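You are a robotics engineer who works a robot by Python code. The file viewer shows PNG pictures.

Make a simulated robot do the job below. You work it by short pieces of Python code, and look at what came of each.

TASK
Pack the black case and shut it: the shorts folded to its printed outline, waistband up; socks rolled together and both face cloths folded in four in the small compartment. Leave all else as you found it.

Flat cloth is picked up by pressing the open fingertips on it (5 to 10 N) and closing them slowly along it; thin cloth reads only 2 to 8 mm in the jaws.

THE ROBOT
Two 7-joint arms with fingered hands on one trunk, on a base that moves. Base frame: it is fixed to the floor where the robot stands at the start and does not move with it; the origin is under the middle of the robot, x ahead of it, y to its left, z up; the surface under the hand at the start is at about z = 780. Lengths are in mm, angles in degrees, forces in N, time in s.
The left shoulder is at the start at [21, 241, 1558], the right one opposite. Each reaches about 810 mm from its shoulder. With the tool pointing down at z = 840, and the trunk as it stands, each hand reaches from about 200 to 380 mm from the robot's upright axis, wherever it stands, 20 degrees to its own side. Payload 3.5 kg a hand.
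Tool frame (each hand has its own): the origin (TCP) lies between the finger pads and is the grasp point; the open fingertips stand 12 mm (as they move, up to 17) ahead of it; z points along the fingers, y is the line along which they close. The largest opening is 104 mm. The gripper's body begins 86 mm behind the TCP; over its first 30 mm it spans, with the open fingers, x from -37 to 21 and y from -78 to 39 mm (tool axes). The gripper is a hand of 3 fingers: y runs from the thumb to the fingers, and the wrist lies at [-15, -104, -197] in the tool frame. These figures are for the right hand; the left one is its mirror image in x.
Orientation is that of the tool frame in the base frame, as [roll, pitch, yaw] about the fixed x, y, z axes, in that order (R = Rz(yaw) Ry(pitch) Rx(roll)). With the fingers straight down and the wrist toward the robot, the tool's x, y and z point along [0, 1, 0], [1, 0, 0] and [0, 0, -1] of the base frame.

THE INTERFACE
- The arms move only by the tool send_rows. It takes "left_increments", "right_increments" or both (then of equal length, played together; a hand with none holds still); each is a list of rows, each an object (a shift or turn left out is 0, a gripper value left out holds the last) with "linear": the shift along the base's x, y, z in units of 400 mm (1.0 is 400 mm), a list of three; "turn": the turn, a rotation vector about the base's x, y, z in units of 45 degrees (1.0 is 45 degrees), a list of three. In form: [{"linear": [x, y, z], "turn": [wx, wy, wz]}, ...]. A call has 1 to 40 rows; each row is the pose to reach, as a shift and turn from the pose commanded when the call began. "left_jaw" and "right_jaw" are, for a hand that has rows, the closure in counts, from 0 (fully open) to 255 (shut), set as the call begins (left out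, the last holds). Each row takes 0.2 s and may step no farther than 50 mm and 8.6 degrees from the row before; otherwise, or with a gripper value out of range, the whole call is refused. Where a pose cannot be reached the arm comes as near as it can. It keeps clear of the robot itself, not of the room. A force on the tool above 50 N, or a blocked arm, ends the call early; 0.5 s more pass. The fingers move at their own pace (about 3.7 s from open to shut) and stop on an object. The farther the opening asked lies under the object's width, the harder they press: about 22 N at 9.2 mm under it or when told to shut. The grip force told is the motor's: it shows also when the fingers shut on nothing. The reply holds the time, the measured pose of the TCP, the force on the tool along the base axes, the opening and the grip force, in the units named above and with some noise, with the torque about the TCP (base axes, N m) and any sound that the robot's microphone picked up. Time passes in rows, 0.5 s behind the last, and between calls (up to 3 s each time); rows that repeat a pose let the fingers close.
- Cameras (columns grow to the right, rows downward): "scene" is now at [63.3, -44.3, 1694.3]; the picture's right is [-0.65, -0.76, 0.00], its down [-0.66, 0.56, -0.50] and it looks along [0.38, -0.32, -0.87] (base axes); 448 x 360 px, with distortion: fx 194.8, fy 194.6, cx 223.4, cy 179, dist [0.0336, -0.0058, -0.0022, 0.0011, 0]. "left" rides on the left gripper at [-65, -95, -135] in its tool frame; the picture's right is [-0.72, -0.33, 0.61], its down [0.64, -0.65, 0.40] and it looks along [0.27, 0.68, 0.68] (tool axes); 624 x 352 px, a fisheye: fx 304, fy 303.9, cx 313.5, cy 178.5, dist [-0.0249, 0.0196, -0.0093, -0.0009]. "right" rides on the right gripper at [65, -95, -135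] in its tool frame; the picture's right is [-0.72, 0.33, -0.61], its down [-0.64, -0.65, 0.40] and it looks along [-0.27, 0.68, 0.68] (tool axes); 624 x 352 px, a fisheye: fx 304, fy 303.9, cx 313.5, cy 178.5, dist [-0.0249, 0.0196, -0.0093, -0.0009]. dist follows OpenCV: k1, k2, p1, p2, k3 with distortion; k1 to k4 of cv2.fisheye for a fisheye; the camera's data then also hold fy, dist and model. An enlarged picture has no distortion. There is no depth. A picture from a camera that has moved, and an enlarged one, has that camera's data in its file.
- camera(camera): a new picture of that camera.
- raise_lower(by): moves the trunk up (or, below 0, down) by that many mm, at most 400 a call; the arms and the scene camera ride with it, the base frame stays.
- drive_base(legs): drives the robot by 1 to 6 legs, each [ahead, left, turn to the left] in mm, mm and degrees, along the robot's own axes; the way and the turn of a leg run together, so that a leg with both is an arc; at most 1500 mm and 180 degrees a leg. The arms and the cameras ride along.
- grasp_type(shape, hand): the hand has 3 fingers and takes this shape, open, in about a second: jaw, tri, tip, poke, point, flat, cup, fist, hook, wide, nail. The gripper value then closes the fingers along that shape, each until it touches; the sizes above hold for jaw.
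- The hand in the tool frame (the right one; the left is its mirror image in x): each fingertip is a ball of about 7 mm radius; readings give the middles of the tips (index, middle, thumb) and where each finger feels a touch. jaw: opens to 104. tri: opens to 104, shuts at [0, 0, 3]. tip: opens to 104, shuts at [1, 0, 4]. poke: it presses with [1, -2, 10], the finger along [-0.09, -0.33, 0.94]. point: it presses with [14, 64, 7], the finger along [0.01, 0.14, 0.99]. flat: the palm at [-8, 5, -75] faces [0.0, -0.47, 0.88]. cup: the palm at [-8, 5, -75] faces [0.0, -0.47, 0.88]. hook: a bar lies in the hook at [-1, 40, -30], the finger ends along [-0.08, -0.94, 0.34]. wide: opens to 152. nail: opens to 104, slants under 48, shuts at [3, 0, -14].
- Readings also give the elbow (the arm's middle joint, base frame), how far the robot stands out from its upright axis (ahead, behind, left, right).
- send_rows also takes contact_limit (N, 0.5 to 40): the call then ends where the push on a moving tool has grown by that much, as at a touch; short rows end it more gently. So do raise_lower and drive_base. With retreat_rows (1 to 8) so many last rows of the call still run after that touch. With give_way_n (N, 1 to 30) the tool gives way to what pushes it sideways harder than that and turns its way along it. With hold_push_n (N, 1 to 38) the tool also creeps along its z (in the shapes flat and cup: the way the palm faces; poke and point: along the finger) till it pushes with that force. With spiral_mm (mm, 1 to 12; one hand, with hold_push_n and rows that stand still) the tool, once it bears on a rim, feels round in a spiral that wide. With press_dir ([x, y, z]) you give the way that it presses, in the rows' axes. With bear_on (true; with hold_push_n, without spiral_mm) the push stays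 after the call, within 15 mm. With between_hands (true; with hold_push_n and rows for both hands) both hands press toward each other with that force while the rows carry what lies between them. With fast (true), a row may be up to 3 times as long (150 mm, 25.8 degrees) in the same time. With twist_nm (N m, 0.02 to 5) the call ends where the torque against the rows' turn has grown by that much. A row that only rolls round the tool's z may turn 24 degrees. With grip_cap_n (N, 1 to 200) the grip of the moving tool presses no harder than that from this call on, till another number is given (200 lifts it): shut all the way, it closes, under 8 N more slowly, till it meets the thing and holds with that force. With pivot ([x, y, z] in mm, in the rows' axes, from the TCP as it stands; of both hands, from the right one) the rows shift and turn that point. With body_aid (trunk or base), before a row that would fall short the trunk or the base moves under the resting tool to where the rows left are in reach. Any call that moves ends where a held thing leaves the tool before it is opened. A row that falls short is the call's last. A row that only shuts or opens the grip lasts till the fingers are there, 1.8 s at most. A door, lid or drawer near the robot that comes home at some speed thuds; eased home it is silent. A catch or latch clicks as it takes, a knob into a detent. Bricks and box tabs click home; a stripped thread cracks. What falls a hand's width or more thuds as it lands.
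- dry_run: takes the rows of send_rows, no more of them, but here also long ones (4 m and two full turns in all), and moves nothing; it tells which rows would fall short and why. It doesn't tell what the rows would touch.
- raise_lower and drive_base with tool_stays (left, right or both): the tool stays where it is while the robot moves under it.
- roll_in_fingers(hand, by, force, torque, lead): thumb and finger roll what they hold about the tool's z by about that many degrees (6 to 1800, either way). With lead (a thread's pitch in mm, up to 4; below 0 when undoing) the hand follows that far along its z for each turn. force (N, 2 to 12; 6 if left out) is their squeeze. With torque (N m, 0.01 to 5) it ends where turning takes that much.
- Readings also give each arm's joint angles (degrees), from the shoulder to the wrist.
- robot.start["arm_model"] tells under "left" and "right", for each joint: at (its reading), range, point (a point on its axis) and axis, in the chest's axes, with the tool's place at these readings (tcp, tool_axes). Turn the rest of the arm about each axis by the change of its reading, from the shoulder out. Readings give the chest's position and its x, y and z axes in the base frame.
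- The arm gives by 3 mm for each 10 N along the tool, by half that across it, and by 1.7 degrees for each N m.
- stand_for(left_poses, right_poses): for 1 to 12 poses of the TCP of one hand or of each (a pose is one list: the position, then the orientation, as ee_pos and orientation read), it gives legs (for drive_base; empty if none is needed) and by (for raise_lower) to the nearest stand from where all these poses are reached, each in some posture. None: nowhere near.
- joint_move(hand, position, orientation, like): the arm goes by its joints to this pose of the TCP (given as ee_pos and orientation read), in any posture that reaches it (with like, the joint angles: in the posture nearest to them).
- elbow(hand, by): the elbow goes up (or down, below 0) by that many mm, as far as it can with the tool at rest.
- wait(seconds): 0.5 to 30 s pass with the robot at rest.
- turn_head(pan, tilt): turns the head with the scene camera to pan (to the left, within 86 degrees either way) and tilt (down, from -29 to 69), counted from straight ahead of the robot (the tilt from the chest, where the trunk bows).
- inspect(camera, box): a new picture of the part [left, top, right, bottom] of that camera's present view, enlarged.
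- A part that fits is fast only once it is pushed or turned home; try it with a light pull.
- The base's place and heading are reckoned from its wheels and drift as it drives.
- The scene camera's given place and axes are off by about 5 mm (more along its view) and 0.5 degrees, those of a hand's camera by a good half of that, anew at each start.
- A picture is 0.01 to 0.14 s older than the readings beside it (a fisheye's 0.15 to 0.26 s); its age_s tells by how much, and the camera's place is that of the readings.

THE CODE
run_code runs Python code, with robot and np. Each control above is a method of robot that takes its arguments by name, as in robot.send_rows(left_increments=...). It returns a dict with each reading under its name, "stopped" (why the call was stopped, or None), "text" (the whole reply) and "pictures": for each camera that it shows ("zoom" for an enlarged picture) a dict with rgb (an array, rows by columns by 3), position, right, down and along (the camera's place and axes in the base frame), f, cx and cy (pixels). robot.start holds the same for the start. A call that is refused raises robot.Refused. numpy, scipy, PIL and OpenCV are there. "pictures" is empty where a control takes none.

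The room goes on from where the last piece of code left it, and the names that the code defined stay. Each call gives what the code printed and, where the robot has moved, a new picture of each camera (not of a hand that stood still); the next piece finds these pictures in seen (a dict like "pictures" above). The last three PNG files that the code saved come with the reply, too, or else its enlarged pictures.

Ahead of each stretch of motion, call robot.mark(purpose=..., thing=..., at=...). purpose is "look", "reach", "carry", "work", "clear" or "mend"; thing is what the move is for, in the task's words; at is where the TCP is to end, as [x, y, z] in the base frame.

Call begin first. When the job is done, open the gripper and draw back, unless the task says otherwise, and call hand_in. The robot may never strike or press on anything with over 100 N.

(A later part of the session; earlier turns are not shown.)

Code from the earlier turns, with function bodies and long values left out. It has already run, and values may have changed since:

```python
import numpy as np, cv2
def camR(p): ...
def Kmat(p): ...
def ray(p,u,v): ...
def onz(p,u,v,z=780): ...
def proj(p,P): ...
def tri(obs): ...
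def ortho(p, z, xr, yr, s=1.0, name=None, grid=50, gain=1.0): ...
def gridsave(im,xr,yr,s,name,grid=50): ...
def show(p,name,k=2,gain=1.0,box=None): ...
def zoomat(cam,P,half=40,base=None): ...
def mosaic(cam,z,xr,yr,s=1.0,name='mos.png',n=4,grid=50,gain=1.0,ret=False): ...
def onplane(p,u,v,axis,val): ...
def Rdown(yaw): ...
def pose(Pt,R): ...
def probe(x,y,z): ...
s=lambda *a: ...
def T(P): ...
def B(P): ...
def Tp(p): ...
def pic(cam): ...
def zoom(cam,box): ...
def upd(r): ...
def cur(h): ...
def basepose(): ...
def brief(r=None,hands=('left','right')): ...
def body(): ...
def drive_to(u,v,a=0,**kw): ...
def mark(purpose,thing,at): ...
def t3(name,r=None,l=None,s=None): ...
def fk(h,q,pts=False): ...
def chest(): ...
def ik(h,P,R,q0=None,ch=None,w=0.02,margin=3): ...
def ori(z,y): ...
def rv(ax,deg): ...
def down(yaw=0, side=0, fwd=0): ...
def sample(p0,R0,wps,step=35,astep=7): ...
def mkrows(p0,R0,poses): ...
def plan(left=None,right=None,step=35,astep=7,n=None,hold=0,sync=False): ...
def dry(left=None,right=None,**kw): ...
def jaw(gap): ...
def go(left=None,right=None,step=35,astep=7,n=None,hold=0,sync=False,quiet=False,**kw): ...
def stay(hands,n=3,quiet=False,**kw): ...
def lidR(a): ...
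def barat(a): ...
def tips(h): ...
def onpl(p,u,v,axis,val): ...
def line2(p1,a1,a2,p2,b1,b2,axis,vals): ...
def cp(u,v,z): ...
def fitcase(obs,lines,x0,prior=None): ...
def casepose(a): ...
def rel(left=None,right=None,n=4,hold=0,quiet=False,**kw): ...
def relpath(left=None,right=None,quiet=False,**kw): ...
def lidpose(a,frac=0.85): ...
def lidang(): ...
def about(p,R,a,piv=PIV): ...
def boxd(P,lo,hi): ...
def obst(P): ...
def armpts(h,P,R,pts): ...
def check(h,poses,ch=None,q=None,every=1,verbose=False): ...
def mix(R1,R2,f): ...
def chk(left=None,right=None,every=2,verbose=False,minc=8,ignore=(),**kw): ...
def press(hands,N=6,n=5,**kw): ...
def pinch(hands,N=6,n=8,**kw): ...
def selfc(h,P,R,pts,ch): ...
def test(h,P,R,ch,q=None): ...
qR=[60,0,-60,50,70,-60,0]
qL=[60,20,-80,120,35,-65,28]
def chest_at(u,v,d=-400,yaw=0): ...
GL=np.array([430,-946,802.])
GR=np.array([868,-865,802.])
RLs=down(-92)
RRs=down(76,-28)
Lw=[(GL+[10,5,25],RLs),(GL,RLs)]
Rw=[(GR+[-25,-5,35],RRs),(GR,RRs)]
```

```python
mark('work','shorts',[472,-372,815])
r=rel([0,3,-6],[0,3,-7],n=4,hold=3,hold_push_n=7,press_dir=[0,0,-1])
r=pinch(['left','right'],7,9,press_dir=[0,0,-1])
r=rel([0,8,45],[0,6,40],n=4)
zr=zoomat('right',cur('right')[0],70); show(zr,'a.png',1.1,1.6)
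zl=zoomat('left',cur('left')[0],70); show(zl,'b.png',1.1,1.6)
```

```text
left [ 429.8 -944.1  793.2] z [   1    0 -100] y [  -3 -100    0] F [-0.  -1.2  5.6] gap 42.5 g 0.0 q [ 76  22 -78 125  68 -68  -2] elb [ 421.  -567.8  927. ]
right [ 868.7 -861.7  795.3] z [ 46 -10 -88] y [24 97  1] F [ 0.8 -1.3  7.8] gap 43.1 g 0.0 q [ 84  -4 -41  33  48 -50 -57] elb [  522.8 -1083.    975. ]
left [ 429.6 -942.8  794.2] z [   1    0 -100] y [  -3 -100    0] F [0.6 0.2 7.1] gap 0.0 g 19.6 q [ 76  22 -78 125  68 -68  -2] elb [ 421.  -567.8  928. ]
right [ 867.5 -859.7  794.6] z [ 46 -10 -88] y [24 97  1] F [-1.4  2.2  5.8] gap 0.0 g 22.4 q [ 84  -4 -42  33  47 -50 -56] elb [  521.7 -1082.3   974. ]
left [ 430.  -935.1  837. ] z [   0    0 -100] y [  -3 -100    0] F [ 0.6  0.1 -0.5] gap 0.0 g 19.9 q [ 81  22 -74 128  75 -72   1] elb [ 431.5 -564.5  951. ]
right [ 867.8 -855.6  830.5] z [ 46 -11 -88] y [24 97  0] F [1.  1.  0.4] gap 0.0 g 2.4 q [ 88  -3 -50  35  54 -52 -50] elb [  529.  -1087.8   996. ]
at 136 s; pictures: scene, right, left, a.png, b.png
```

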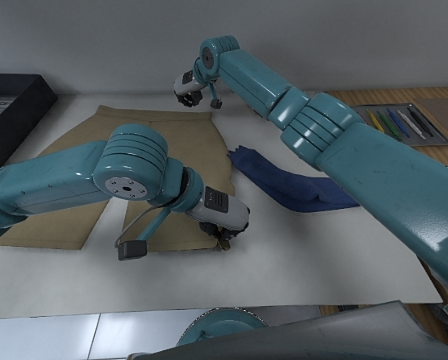

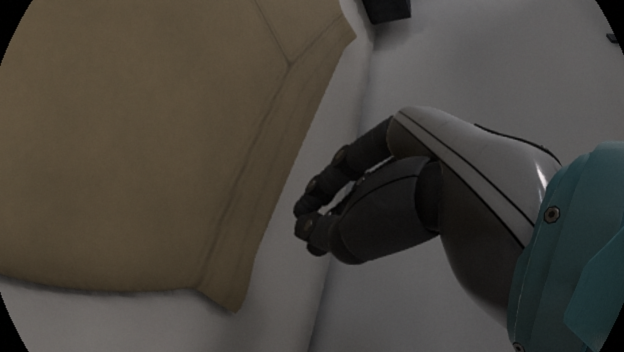

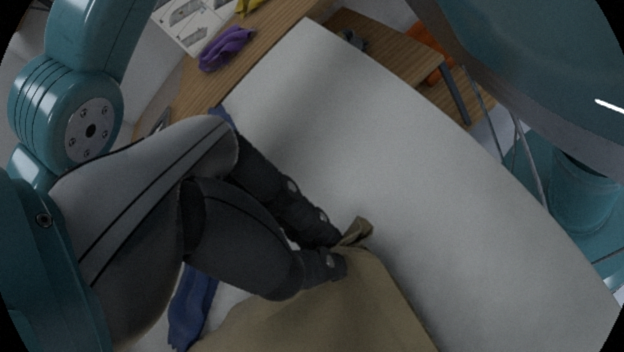

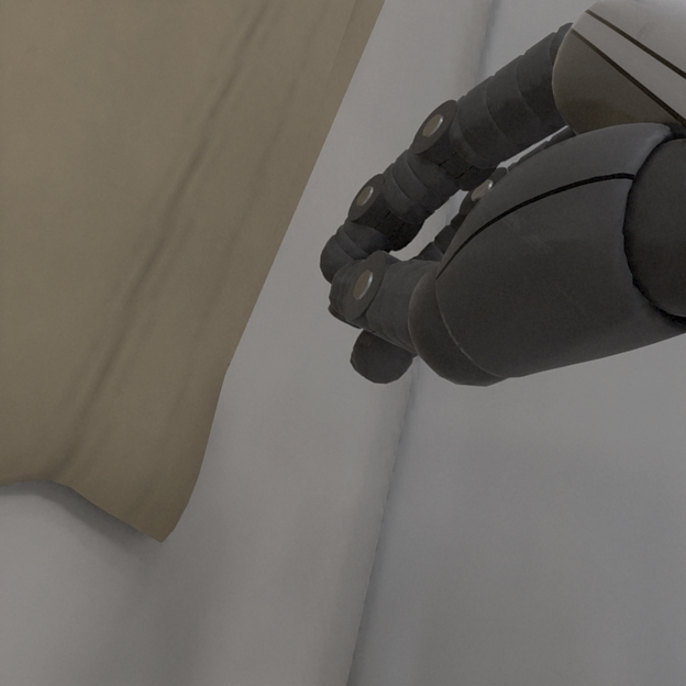

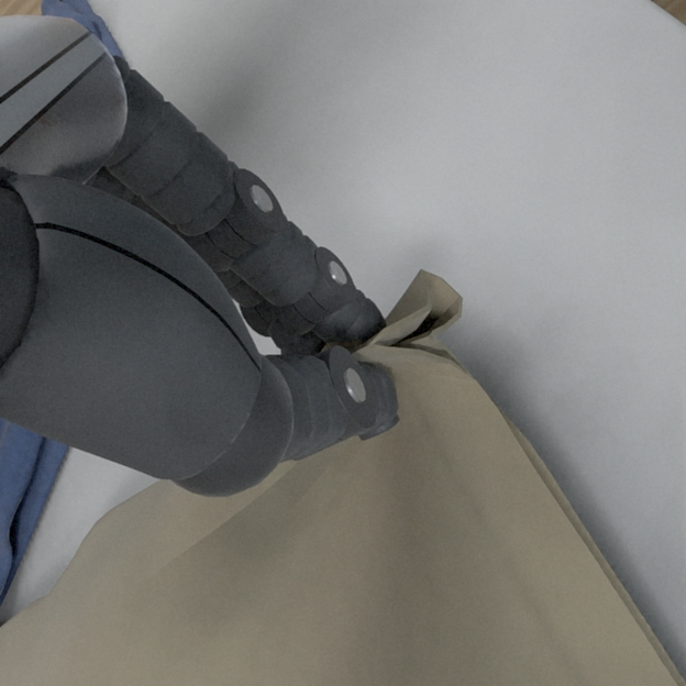

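```python
zr=zoom('right',[150,150,350,350]); ortho(zr,783,(760,940),(-960,-760),3,'a.png',gain=1.6,grid=20)
for yaw,side,u in ((30,0,858),(35,-8,858),(30,0,850)):
    GR=np.array([u,-866,802.]); RRs=down(yaw,side)
    print(yaw,side,u,test('right',GR-[0,0,9],RRs,chest())); dry(None,[(GR+[-5,0,25],RRs),(GR-[0,0,10],RRs)])
```

```text
30 0 858 err 1 q [ 94 -11 -50  11  48 -50  -3] self (114, 'fore') {}
dry 9 rows: every row is in reach
35 -8 858 err 0 q [ 92 -10 -53  19  42 -52  -3] self (117, 'fore') {}
dry 8 rows: every row is in reach
30 0 850 err 0 q [ 88  -6 -49  28  42 -56   5] self (125, 'fore') {}
dry 9 rows: every row is in reach
at 136 s; pictures: scene, a.png
```

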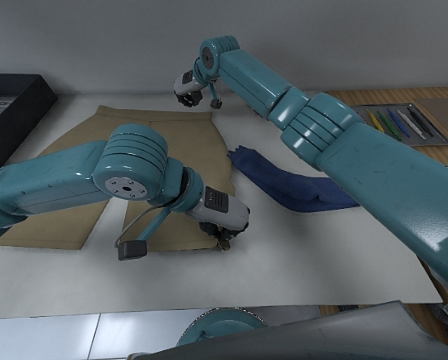

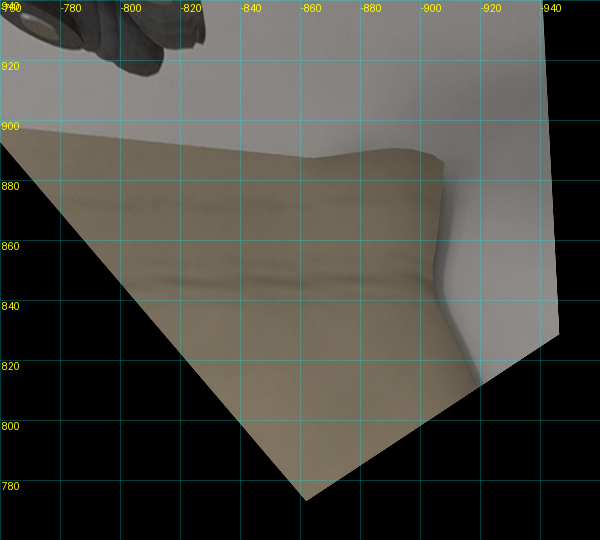

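```python
mark('mend','shorts',[850,-876,793])
GR=np.array([850,-876,801.]); RRs=down(35,0)
Rw=[(GR+[0,5,22],RRs),(GR,RRs)]
if chk(None,Rw,step=20):
    go(None,Rw,step=20,right_jaw=jaw(46),hold=1,quiet=True)
    r=rel(None,[0,0,-6],n=3,hold=4,hold_push_n=7); print(tips('right'))
    r=pinch('right',7,9)
    r=rel(None,[0,6,42],n=4)
    zr=zoomat('right',cur('right')[0],70); show(zr,'a.png',1.1,1.6)
```

```text
right ikerr 0 {'table': (57, 'knuckle', 8)} q [ 88  -4 -47  31  45 -58  -2]
dry 9 rows: every row is in reach
right [ 850.6 -875.6  793.7] z [   1    1 -100] y [81 58  1] F [-1.4 -2.   7.8] gap 45.0 g 0.0 q [ 90  -2 -58  29  56 -54  -2] elb [  530.  -1087.6  1001. ]
[[ 870.1 -854.1  790.3]
 [ 880.9 -866.8  790.7]
 [ 825.  -893.6  790.2]]
right [ 849.3 -874.6  793.9] z [   0    0 -100] y [82 58  0] F [-2.6 -0.2  7. ] gap 0.0 g 21.4 q [ 90  -2 -58  29  55 -54  -1] elb [  529.6 -1085.6  1002. ]
right [ 849.8 -870.1  832.1] z [   0    0 -100] y [82 58  0] F [-0.6  0.2 -0.4] gap 0.0 g 22.2 q [ 94  -1 -62  32  59 -58   2] elb [  534.8 -1090.6  1021.1]
at 145 s; pictures: scene, right, a.png
```

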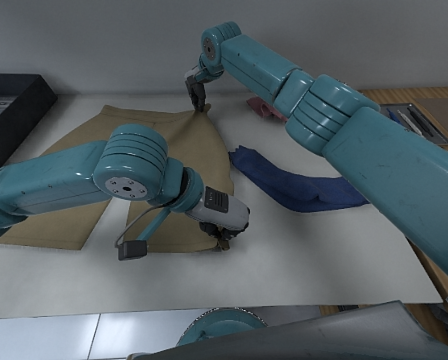

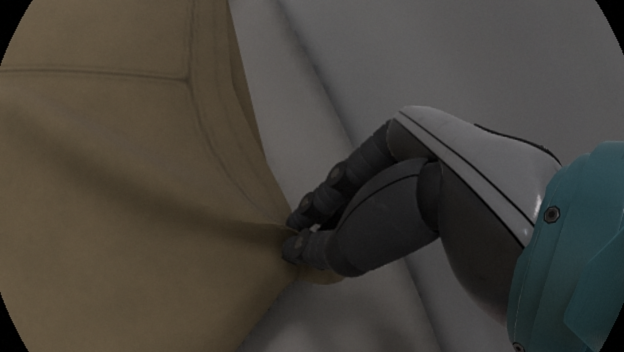

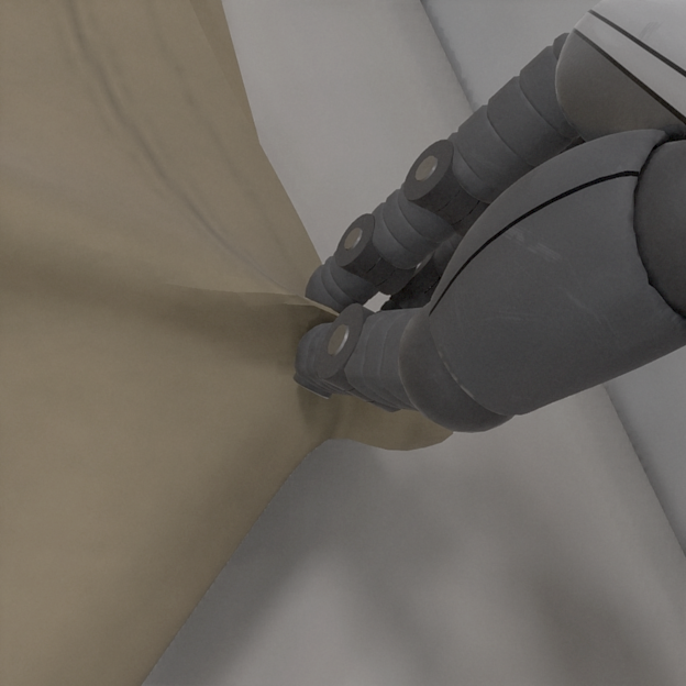

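```python
pl,Rl=cur('left'); pr,Rr=cur('right')
mark('work','shorts',[470,-385,810])
Lw=[([434,-885,895],Rl),([445,-800,940],Rl)]; Rw=[([851,-860,855],Rr),([852,-842,878],Rr)]
if chk(Lw,Rw,step=22,sync=True):
    go(Lw,Rw,step=22,sync=True)
    b=basepose(); r=drive_to(b[0]+4,b[1]+215,b[2]); brief(r); body()
```

```text
left ikerr 0 {} q [ 87  44 -53 131 106 -81 -14]
right ikerr 3 {} q [103 -13 -59  11  63 -57  -6]
dry 8 rows: right hand would fall short: row 8 (row 8: the arm is stretched; short by 8.0 mm and 0.0 degrees; the last pose is in reach with the trunk moved by -50.0 mm; with body_aid the robot looks for a place from which the rows are in reach)
at 145 s; pictures: scene
```

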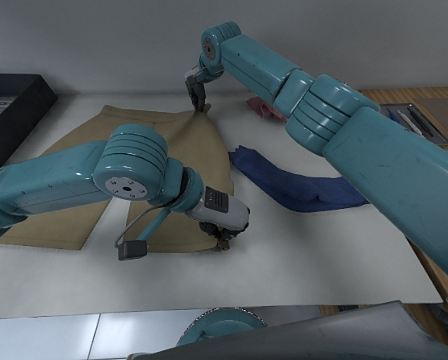

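```python
Rw=[([851,-860,855],down(35,0,6)),([852,-842,878],down(35,0,12))]
if chk(Lw,Rw,step=22,sync=True):
    go(Lw,Rw,step=22,sync=True)
    b=basepose(); r=drive_to(b[0]+4,b[1]+215,b[2]); brief(r); body()
```

```text
left ikerr 0 {} q [ 87  44 -53 131 106 -81 -14]
right ikerr 0 {} q [ 92   5 -63  51  51 -53  16]
dry 8 rows: every row is in reach
left [ 444.5 -800.6  940. ] z [   0    0 -100] y [  -3 -100    0] F [ 0.4 -0.4 -0.3] gap 0.0 g 20.0 q [ 87  44 -53 131 106 -81 -14] elb [ 375.1 -463.3 1010. ]
right [ 852.3 -842.9  877.1] z [ 16  12 -98] y [80 56 20] F [-0.1 -0.2 -0.3] gap 0.0 g 22.2 q [ 92   5 -62  50  51 -54  15] elb [  539.1 -1123.5  1009. ]
left [ 448.2 -590.   939.7] z [   0    0 -100] y [  -3 -100    0] F [ 0.5  0.3 -0.4] gap 0.0 g 20.3 q [ 87  44 -53 131 106 -81 -14] elb [ 378.4 -253.6 1010. ]
right [ 855.7 -632.6  877.2] z [ 16  12 -98] y [80 56 20] F [ 0.4  0.1 -0.5] gap 0.0 g 21.9 q [ 92   5 -62  50  51 -54  15] elb [ 542.4 -913.8 1009. ]
base [ 103.  -731.6    7.8] chest [ 195.8 -717.8 1069.9] pitch 15.2 travel [-164.0, 590.0] out [800.0, 240.0, 510.0, 320.0] head [-9.9, 55.0] t 149.3
at 149 s; pictures: scene, right, left
```

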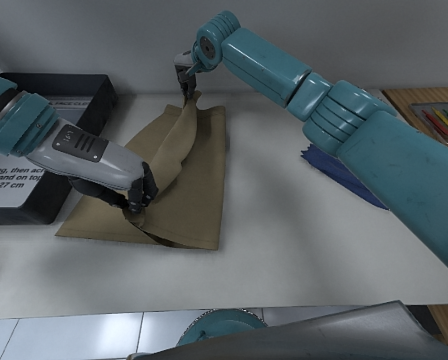

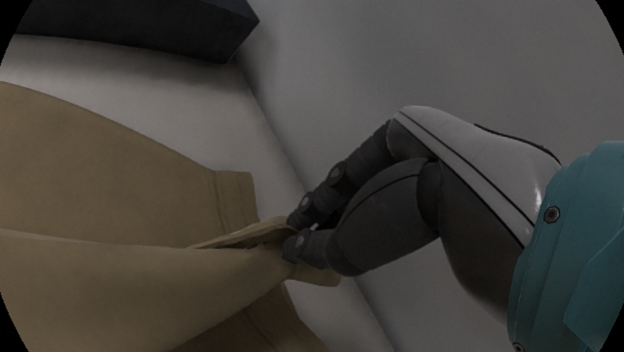

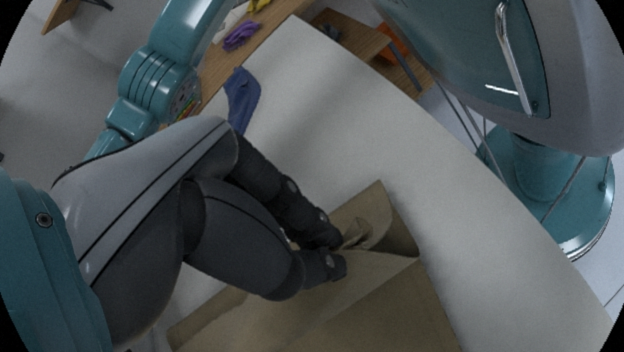

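```python
b=basepose(); r=drive_to(100,b[1]+200,b[2],tool_stays='both'); brief(r); body()
m=mosaic('scene',783,(350,1020),(-900,-250),1.4,'mos.png',gain=1.4,grid=50,n=3)
zr=zoom('right',[150,100,350,300]); ortho(zr,785,(760,980),(-700,-440),3,'a.png',gain=1.6,grid=20)
```

```text
left [ 447.4 -587.8  939.6] z [   0    0 -100] y [  -3 -100    0] F [ 0.9  0.  -0.3] gap 0.0 g 19.9 q [ 96   6 -68 114  86 -77   6] elb [ 474.9 -226.9 1027. ]
right [ 854.9 -630.5  877.1] z [ 16  12 -98] y [80 56 20] F [-0.7  0.1  0.2] gap 0.0 g 22.2 q [ 85  34 -56  72  65 -56   2] elb [ 513.2 -865.9  988. ]
base [ 100.9 -527.     8.1] chest [ 192.  -515.4 1069.6] pitch 15.2 travel [-164.0, 590.0] out [780.0, 240.0, 320.0, 470.0] head [-9.9, 55.0] t 154.9
at 155 s; pictures: scene, mos.png, a.png
```

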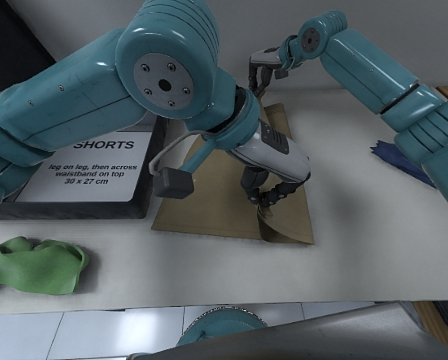

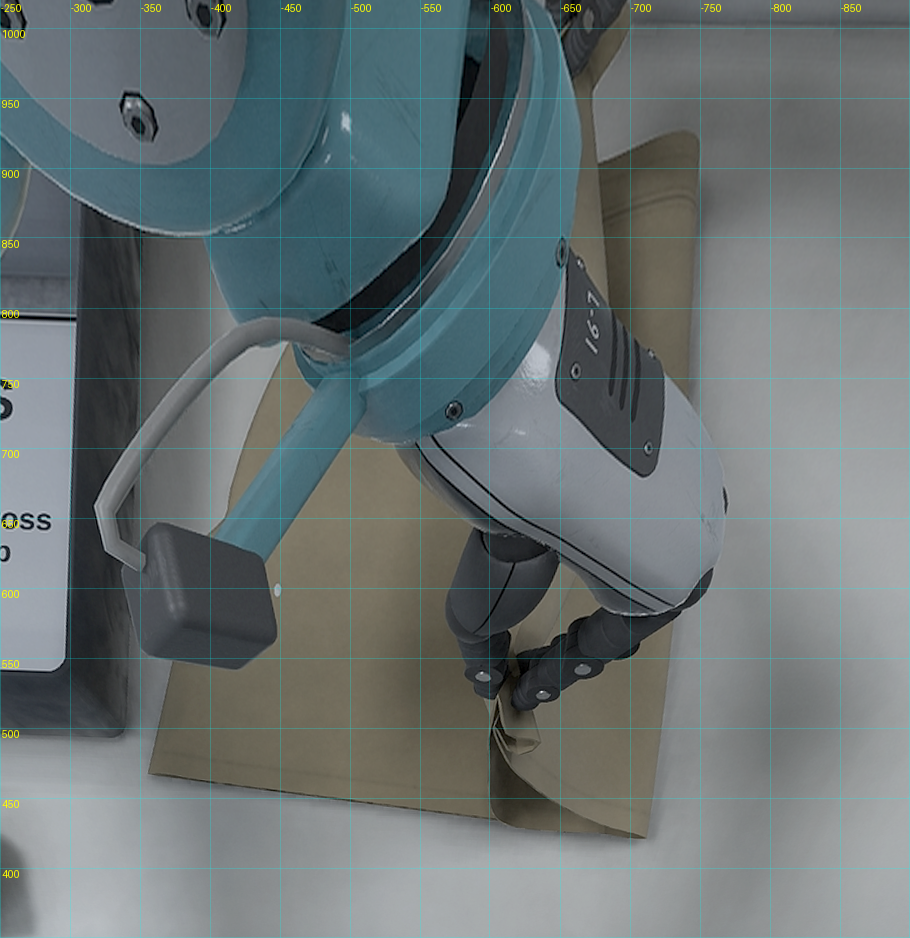

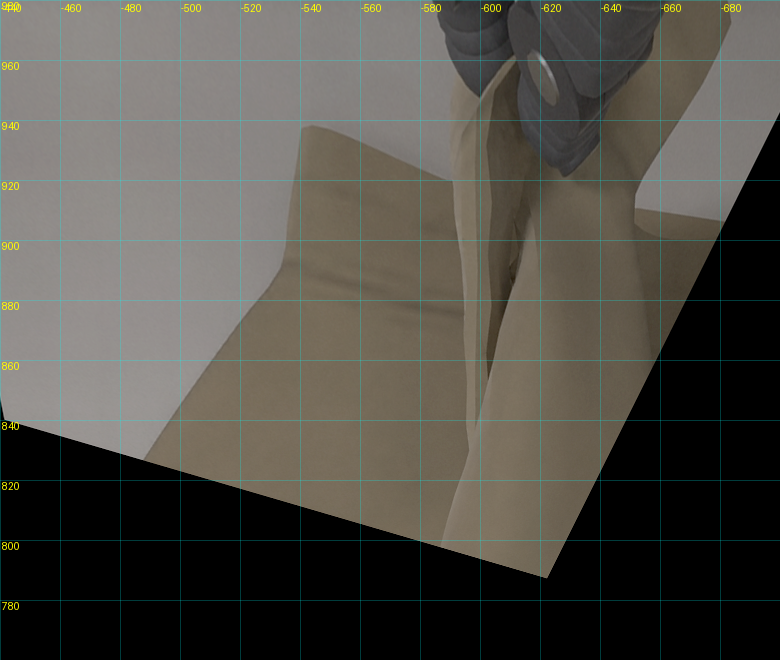

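```python
pl,Rl=cur('left'); pr,Rr=cur('right')
Lw=[([468,-500,885],down(-88,0,7)),([478,-450,838],down(-84,0,13)),([483,-420,815],down(-82,0,16))]
Rw=[([872,-603,853],down(25,0,12)),([884,-582,828],down(15,0,12)),([890,-568,812],down(10,0,12))]
if chk(Lw,Rw,step=16,sync=True):
    go(Lw,Rw,step=16,sync=True)
    m=mosaic('scene',785,(380,1000),(-850,-280),1.5,'mos.png',gain=1.4,grid=50,n=3)
```

```text
left ikerr 0 {'case': (0, 'thumb', 13), 'table': (57, 'thumb', 13)} q [ 64  50 -62 127  89 -52 -27]
right ikerr 0 {'table': (58, 'thumb', 13)} q [ 83  17 -61  59  31 -56  40]
dry 14 rows: every row is in reach
at 155 s; pictures: scene
```

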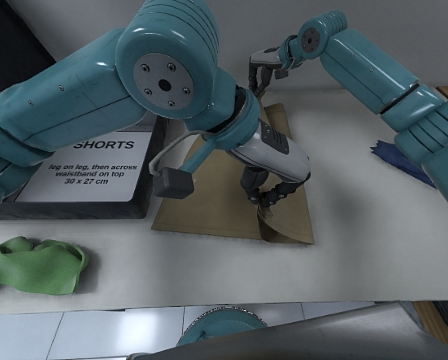

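```python
OFF=np.array([9,4,0.])
_obst=obst
def obst(P): return _obst(P-OFF)
Lw=[([468,-500,885],down(-84,0,5)),([478,-450,838],down(-76,0,10)),([483,-422,815],down(-70,0,12))]
if chk(Lw,Rw,step=16,sync=True):
    go(Lw,Rw,step=16,sync=True)
    m=mosaic('scene',785,(380,1000),(-850,-280),1.5,'mos.png',gain=1.4,grid=50,n=3)
```

```text
left ikerr 0 {'case': (23, 'thumb', 13)} q [ 67  50 -65 134  70 -52  -2]
right ikerr 0 {'table': (58, 'thumb', 13)} q [ 83  17 -61  59  31 -56  40]
dry 14 rows: every row is in reach
left [ 482.8 -421.7  814.9] z [  7 -20 -98] y [ 33 -92  21] F [ 2.8 -1.2  0.2] gap 0.0 g 19.5 q [ 66  50 -64 134  70 -53  -3] elb [319.  -38.3 939. ]
right [ 889.3 -567.8  812.1] z [ 21   3 -98] y [96 17 21] F [-2.   0.2  0.6] gap 0.0 g 21.5 q [ 83  17 -61  59  30 -56  40] elb [ 529.1 -776.3  965. ]
at 159 s; pictures: scene, right, left, mos.png
```

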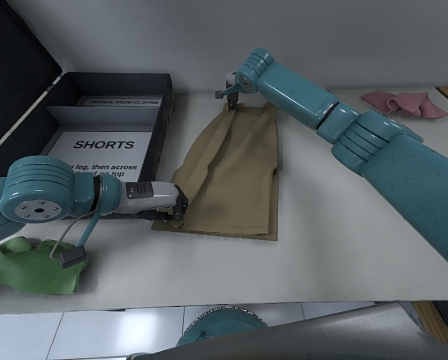

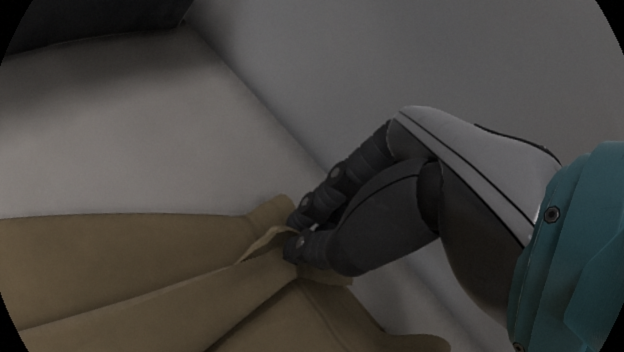

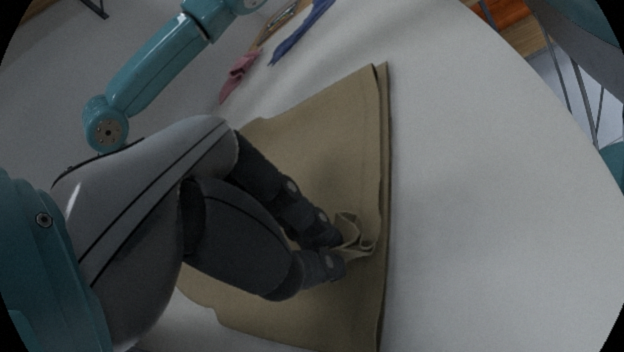

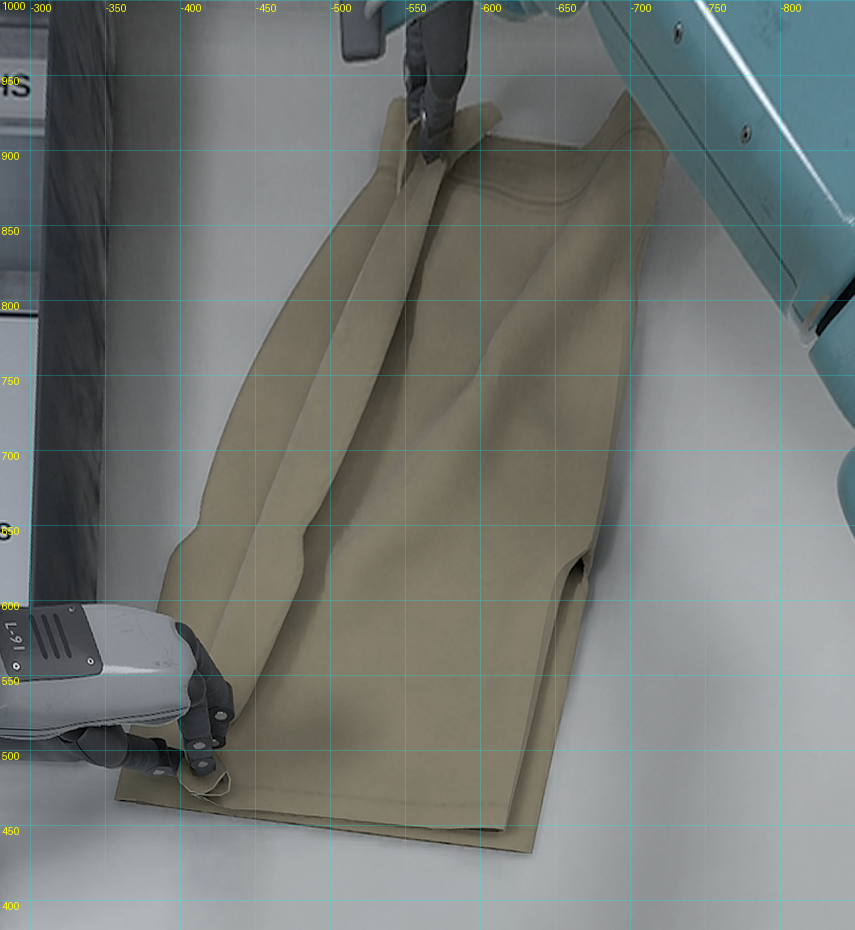

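```python
r=rel([0,-2,-3],[-6,0,-3],n=2,hold=6,left_jaw=jaw(36),right_jaw=jaw(40))
mark('clear','shorts',[500,-430,880])
r=rel([10,0,65],[-15,10,65],n=4)
m=mosaic('scene',785,(380,1000),(-850,-280),1.5,'mos.png',gain=1.4,grid=50,n=3)
```

```text
left [ 482.7 -424.1  812.5] z [  7 -20 -98] y [ 33 -92  21] F [0.6 0.7 0.4] gap 37.8 g 0.1 q [ 66  50 -64 133  70 -53  -3] elb [320.5 -40.1 937. ]
right [ 884.1 -568.4  809.3] z [ 21   3 -98] y [96 17 21] F [ 1.4 -0.4  0.9] gap 41.5 g 0.0 q [ 82  18 -61  61  30 -57  41] elb [ 527.  -780.8  961. ]
left [ 492.7 -424.1  877.1] z [  7 -20 -98] y [ 33 -92  21] F [-0.   0.5 -0.1] gap 37.8 g 0.1 q [ 74  48 -59 134  79 -60   1] elb [345.6 -42.6 964. ]
right [ 868.5 -558.1  874. ] z [ 21   3 -98] y [96 17 21] F [0.5 0.4 0.1] gap 41.5 g 0.1 q [ 87  19 -60  69  33 -67  42] elb [ 533.9 -788.5  987. ]
at 162 s; pictures: scene, right, left, mos.png
```

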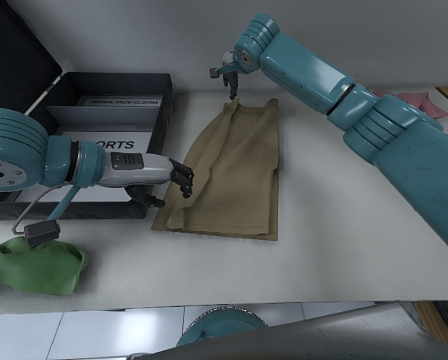

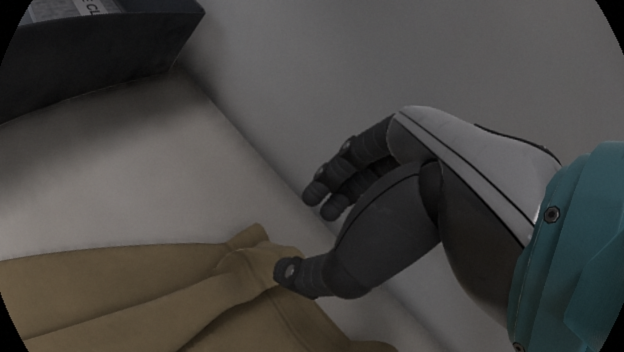

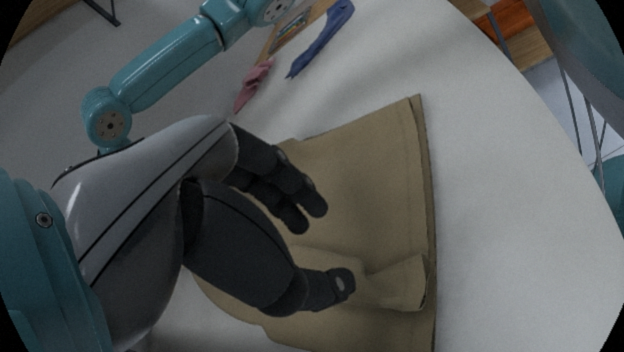

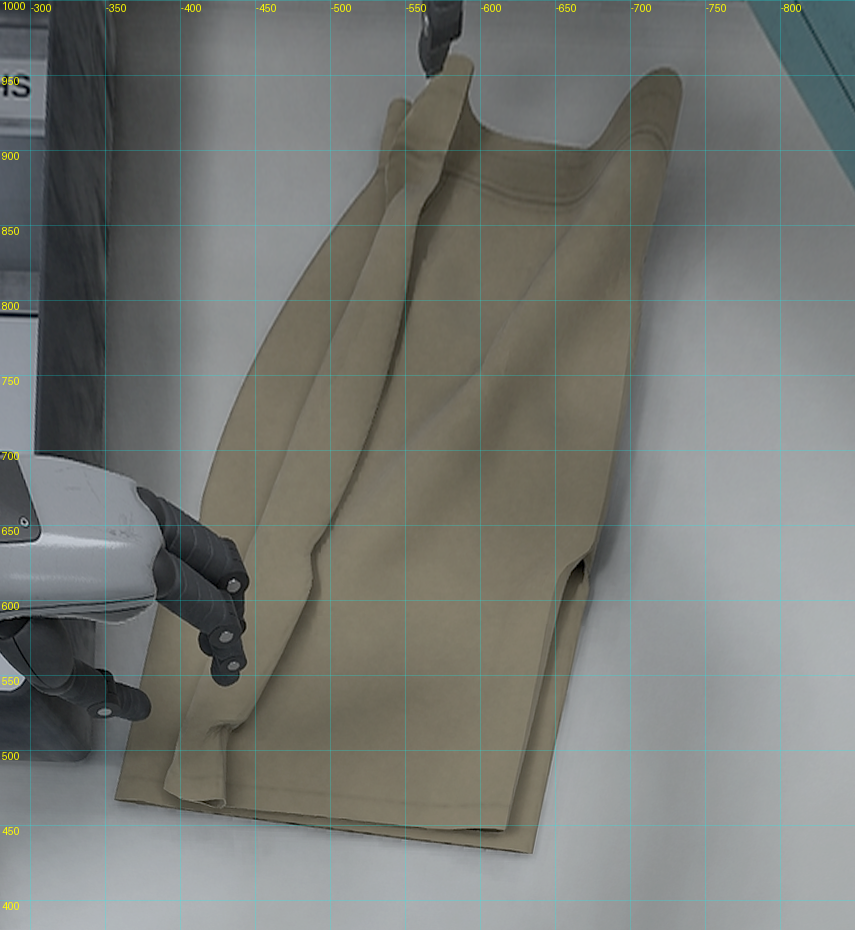

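```python
RB1=down(-18); 
A_L=np.array([580,-492,799.]); A_R=np.array([772,-568,800.]); dsw=np.array([30,98,0.])
Lw=[(A_L+[-20,10,45],RB1),(A_L,RB1)]; Rw=[(A_R+[10,0,50],RB1),(A_R,RB1)]
if chk(Lw+[(A_L+dsw,RB1)],Rw+[(A_R+dsw,RB1)],step=25,sync=True):
    mark('work','shorts',A_L+dsw)
    go(Lw,Rw,step=22,astep=6,sync=True,left_jaw=0,right_jaw=0,hold=1)
    r=rel(dsw,dsw,n=9)
    r=rel([0,0,55],[0,0,55],n=3)
    m=mosaic('scene',785,(380,1000),(-850,-280),1.5,'mos.png',gain=1.4,grid=50,n=3)
```

```text
left ikerr 0 {'case': (21, 'thumb', 13), 'table': (55, 'knuckle', 10)} q [ 74  33 -68 117  40 -81  49]
right ikerr 0 {'table': (56, 'knuckle', 10)} q [ 86  -3 -64  51  23 -86  73]
dry 14 rows: every row is in reach
left [ 580.2 -491.8  799. ] z [   1    0 -100] y [ 95 -31   1] F [0.6 0.5 0.5] gap 97.7 g 0.0 q [ 76  16 -74 116  33 -90  61] elb [ 429.7 -180.6  924. ]
right [ 772.6 -568.3  799.7] z [   0    0 -100] y [ 95 -31   0] F [ 0.8 -0.4  0.4] gap 98.3 g 0.2 q [ 78  18 -62  82  25 -95  74] elb [ 519.2 -782.6  943. ]
left [ 610.  -394.2  799. ] z [   1    0 -100] y [ 95 -31   1] F [-0.2 -0.1  0.4] gap 97.0 g 0.0 q [ 75  33 -69 118  40 -80  50] elb [ 393.6 -101.6  939. ]
right [ 802.9 -469.6  799.9] z [   0    0 -100] y [ 95 -31   0] F [-0.4 -0.2  0.3] gap 98.3 g 0.1 q [ 87  -3 -66  51  24 -86  73] elb [ 523.7 -669.9  980. ]
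left [ 609.8 -394.1  854.4] z [   1    0 -100] y [ 95 -31   1] F [-0.3 -0.3 -0.3] gap 97.0 g 0.0 q [ 82  32 -66 119  48 -86  51] elb [ 408.2 -102.4  969. ]
right [ 802.6 -470.5  855.2] z [   0    0 -100] y [ 95 -31   0] F [0.2 0.1 0.2] gap 98.3 g 0.0 q [ 93  -2 -67  54  30 -90  73] elb [ 532.1 -675.2 1012. ]
at 169 s; pictures: scene, right, left, mos.png
```

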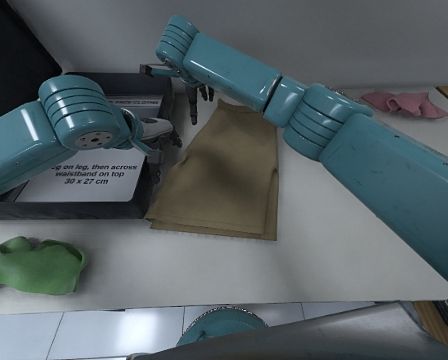

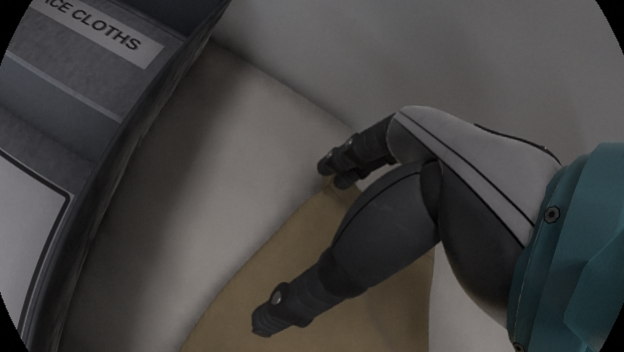

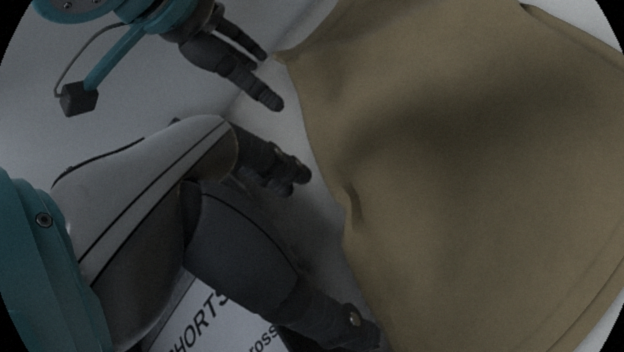

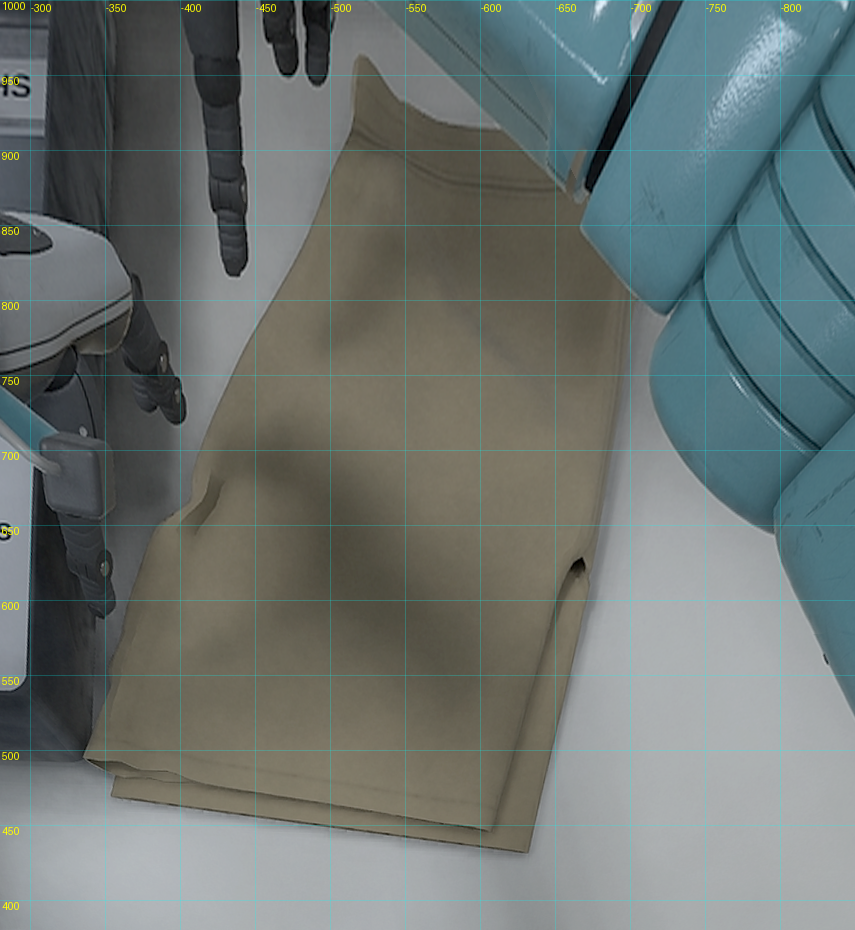

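```python
GL=np.array([702,-441,803.]); GR=np.array([669,-650,803.]); RS=down(-9)
Lw=[(GL+[-10,5,35],RS),(GL,RS)]; Rw=[([735,-570,860],RS),(GR+[8,10,35],RS),(GR,RS)]
if chk(Lw,Rw,step=25):
    mark('reach','shorts',GL)
    go(Lw,Rw,step=22,left_jaw=jaw(52),right_jaw=jaw(52),hold=1)
    r=rel([0,0,-6],[0,0,-6],n=3,hold=5,hold_push_n=8)
    mark('work','shorts',GL+[0,0,130])
    r=pinch(['left','right'],8,10)
    r=rel([0,0,60],[0,0,60],n=5)
    zs=zoomat('scene',[690,-540,800],70); show(zs,'a.png',2,1.4)
```

```text
left ikerr 0 {'case': (50, 'thumb', 0), 'table': (59, 'knuckle', 10)} q [ 82  16 -71  91  38 -78  52]
right ikerr 0 {'table': (59, 'knuckle', 10)} q [ 73  43 -64 120  33 -98  79]
dry 11 rows: every row is in reach
left [ 702.4 -440.8  802.2] z [   0    0 -100] y [ 99 -16   0] F [-0.   0.2  0.6] gap 51.8 g 0.0 q [ 81  15 -70  90  38 -79  51] elb [ 444.7 -183.4  952. ]
right [ 668.8 -649.5  803.1] z [   0    1 -100] y [ 99 -16   0] F [0.2 0.2 0.8] gap 51.1 g 0.1 q [ 72  43 -64 120  33 -98  79] elb [ 474.6 -908.3  947. ]
left [ 702.8 -441.1  795.4] z [   0    0 -100] y [ 99 -15   0] F [0.6 0.8 8.3] gap 52.4 g 0.1 q [ 80  15 -70  90  37 -78  52] elb [ 442.8 -183.8  948. ]
right [ 668.9 -649.6  795.2] z [   1    1 -100] y [ 99 -17   1] F [-0.1 -0.6  8. ] gap 51.8 g 0.0 q [ 71  43 -64 119  32 -97  79] elb [ 472.6 -908.8  942. ]
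left [ 701.6 -442.   795.9] z [   0    0 -100] y [ 99 -16   0] F [-2.2 -1.1  8. ] gap 0.0 g 20.4 q [ 80  15 -70  90  37 -78  51] elb [ 443.  -184.7  948. ]
right [ 669.6 -649.1  797.1] z [   1    1 -100] y [ 99 -17   1] F [1.4 0.4 8.7] gap 0.0 g 22.2 q [ 72  43 -64 119  32 -97  79] elb [ 472.4 -907.8  943. ]
left [ 701.8 -441.2  852.1] z [   0    0 -100] y [ 99 -16   0] F [-0.  -0.3 -0.1] gap 0.0 g 19.5 q [ 85  15 -67  92  41 -85  50] elb [ 453.4 -185.6  973. ]
right [ 668.5 -649.2  851.9] z [   0    1 -100] y [ 99 -16   0] F [ 0.7  0.6 -0.4] gap 0.0 g 22.0 q [  77   42  -60  121   39 -104   77] elb [ 485.6 -902.8  963. ]
at 183 s; pictures: scene, right, left, a.png
```

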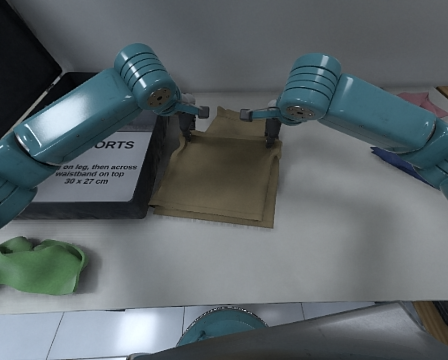

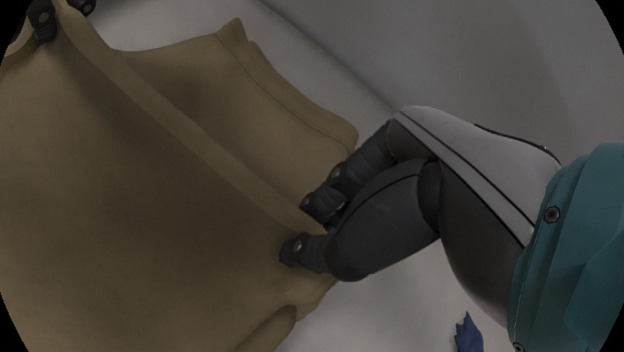

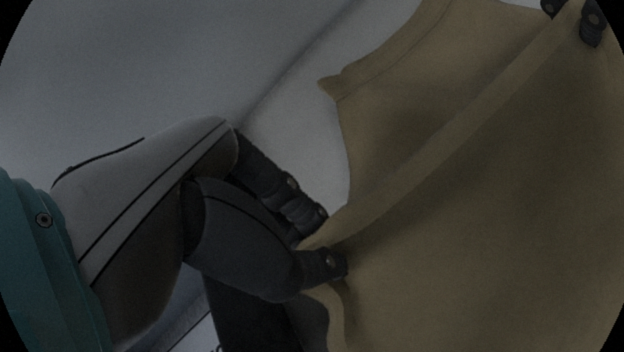

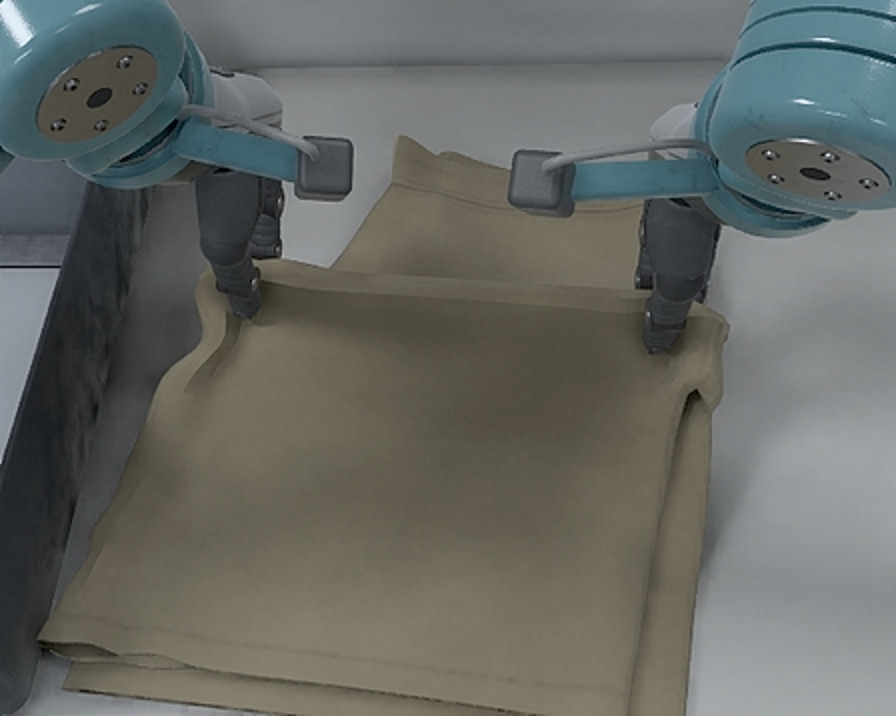

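```python
for d in (-310,-360):
  for (bu,bv,hd) in ((100,-300,0),(100,-340,0),(100,-340,8)):
    ch=chest_at(bu,bv,d,hd); print(d,bu,bv,hd)
    for u,z,f in ((790,1130,20),(795,1020,20),(680,920,10),(555,818,0)):
        print('  L',u,test('left',[u,-78,z],down(-15 if 0 else 0,0,f),ch,[80,15,-70,90,38,-79,51]),'| R',test('right',[u,-290,z],down(0,0,f),ch,[70,30,-60,90,33,-90,70]))
```

```text
-310 100 -300 0
  L 790 err 0 q [ 81  34 -63  80  38 -64  44] self (214, 'fore') {'lid': 3} | R err 0 q [ 86  -1 -68  57  25 -70  57] self (132, 'fore') {}
  L 795 err 0 q [ 71  34 -67  76  29 -52  51] self (206, 'fore') {'lid': -13} | R err 0 q [ 76  -2 -72  52  17 -60  63] self (124, 'fore') {}
  L 680 err 0 q [ 59  44 -70  97  25 -59  62] self (199, 'fore') {'lid': -1} | R err 0 q [ 63   7 -76  78  15 -74  72] self (122, 'fore') {}
  L 555 err 0 q [ 47  50 -77 109  18 -61  73] self (151, 'fore') {'case': -4} | R err 0 q [ 50  11 -82  90  11 -80  80] self (87, 'fore') {'case': -4}
-310 100 -340 0
  L 790 err 0 q [ 80  39 -61  79  41 -61  40] self (225, 'fore') {'lid': 15} | R err 0 q [ 88  -9 -68  47  24 -68  57] self (119, 'fore') {}
  L 795 err 0 q [ 71  38 -66  76  33 -48  47] self (218, 'fore') {'lid': 0} | R err 0 q [ 78 -11 -73  40  17 -57  64] self (112, 'fore') {}
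  L 680 err 0 q [ 59  49 -70  97  28 -55  59] self (215, 'fore') {'lid': 10} | R err 0 q [ 65   0 -77  70  14 -74  73] self (107, 'fore') {}
  L 555 err 0 q [ 47  56 -77 108  20 -55  71] self (172, 'fore') {'case': -4} | R err 0 q [ 51   4 -83  83  11 -80  81] self (81, 'fore') {'case': -4}
-310 100 -340 8
  L 790 err 0 q [ 84  25 -63  66  43 -56  34] self (189, 'fore') {} | R err 0 q [ 85   5 -67  64  22 -77  61] self (144, 'fore') {}
  L 795 err 0 q [ 75  24 -68  62  36 -44  40] self (181, 'fore') {'lid': 19} | R err 0 q [ 75   5 -72  60  15 -67  68] self (136, 'fore') {}
  L 680 err 0 q [ 62  36 -71  87  30 -53  52] self (197, 'fore') {'lid': 19} | R err 0 q [ 63  11 -75  81  13 -80  77] self (130, 'fore') {}
  L 555 err 0 q [ 50  45 -77 101  24 -55  62] self (167, 'fore') {'case': -4} | R err 0 q [ 49  12 -81  91  10 -85  86] self (89, 'fore') {'case': -4}
-360 100 -300 0
  L 790 err 0 q [ 88  36 -59  84  41 -71  42] self (214, 'fore') {'lid': -18} | R err 0 q [ 93   0 -65  63  27 -77  55] self (133, 'fore') {}
  L 795 err 0 q [ 77  37 -64  85  32 -60  49] self (215, 'fore') {'lid': -27} | R err 0 q [ 82   2 -70  63  19 -69  62] self (135, 'fore') {}
  L 680 err 0 q [ 65  48 -67 106  29 -67  61] self (197, 'fore') {'lid': -11} | R err 0 q [ 70   9 -74  88  18 -84  71] self (137, 'fore') {}
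  L 555 err 0 q [ 53  55 -75 120  22 -68  73] self (144, 'fore') {'case': -4} | R err 0 q [ 56  13 -80 101  14 -90  80] self (99, 'fore') {'case': -4}
-360 100 -340 0
  L 790 err 0 q [ 87  40 -58  84  44 -68  38] self (226, 'fore') {'lid': -3} | R err 0 q [ 95  -7 -66  53  26 -75  56] self (119, 'fore') {}
  L 795 err 0 q [ 76  42 -63  84  36 -57  45] self (228, 'fore') {'lid': -14} | R err 0 q [ 84  -6 -71  54  18 -68  63] self (122, 'fore') {}
  L 680 err 0 q [ 64  54 -67 106  33 -62  58] self (213, 'fore') {'lid': 0} | R err 0 q [ 71   2 -75  80  17 -83  72] self (123, 'fore') {}
  L 555 err 0 q [ 53  62 -76 119  24 -62  71] self (165, 'fore') {'case': -4} | R err 0 q [ 57   5 -81  94  13 -91  81] self (93, 'fore') {'case': -4}
-360 100 -340 8
  L 790 err 0 q [ 90  26 -60  72  44 -64  34] self (193, 'fore') {'lid': 16} | R err 0 q [ 92   6 -65  69  25 -84  60] self (146, 'fore') {}
  L 795 err 0 q [ 80  27 -65  72  37 -53  40] self (195, 'fore') {'lid': 1} | R err 0 q [ 81   8 -69  70  17 -76  66] self (147, 'fore') {}
  L 680 err 0 q [ 68  40 -68  97  33 -62  52] self (200, 'fore') {'lid': 9} | R err 0 q [ 69  13 -73  91  16 -89  76] self (141, 'fore') {}
  L 555 err 0 q [ 56  50 -75 112  27 -63  62] self (164, 'fore') {'case': -4} | R err 0 q [ 55  14 -79 102  13 -95  85] self (98, 'fore') {'case': -4}
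at 183 s; pictures: none, as the robot has not moved
```

```python
pl,Rl=cur('left'); pr,Rr=cur('right'); print(np.linalg.norm(pl-pr))
mark('carry','shorts',[555,-78,818])
Lw=[([700,-450,945],down(-7,0,16))]; Rw=[([673,-659,945],down(-7,0,16))]
if chk(Lw,Rw,step=20):
    go(Lw,Rw,step=20,quiet=True)
    r=upd(robot.raise_lower(by=190)); brief(r); body()
    zs=zoomat('scene',[690,-550,1000],110); show(zs,'a.png',2,1.4)
```

```text
210.5976495595332
left ikerr 0 {} q [ 90  16 -64 105  32 -89  58]
right ikerr 0 {} q [  85   44  -58  131   34 -109   76]
dry 5 rows: every row is in reach
left [ 701.4 -450.  1132.8] z [ 28  -3 -96] y [ 95 -12  28] F [-0.2 -0.9 -0.5] gap 0.0 g 20.0 q [ 69   5 -46  89  20 -86  36] elb [ 392.8 -240.1 1142. ]
right [ 674.1 -658.8 1133.4] z [ 27  -4 -96] y [ 96 -12  27] F [ 1.   1.4 -1.2] gap 0.0 g 22.2 q [  61   30  -39  117   17 -108   53] elb [ 434.8 -858.8 1124. ]
base [ 101. -527.    8.] chest [ 130.5 -524.2 1259.9] pitch 5.1 travel [-354.0, 400.0] out [640.0, 240.0, 310.0, 450.0] head [-9.9, 55.0] t 187.1
at 187 s; pictures: scene, right, left, a.png
```

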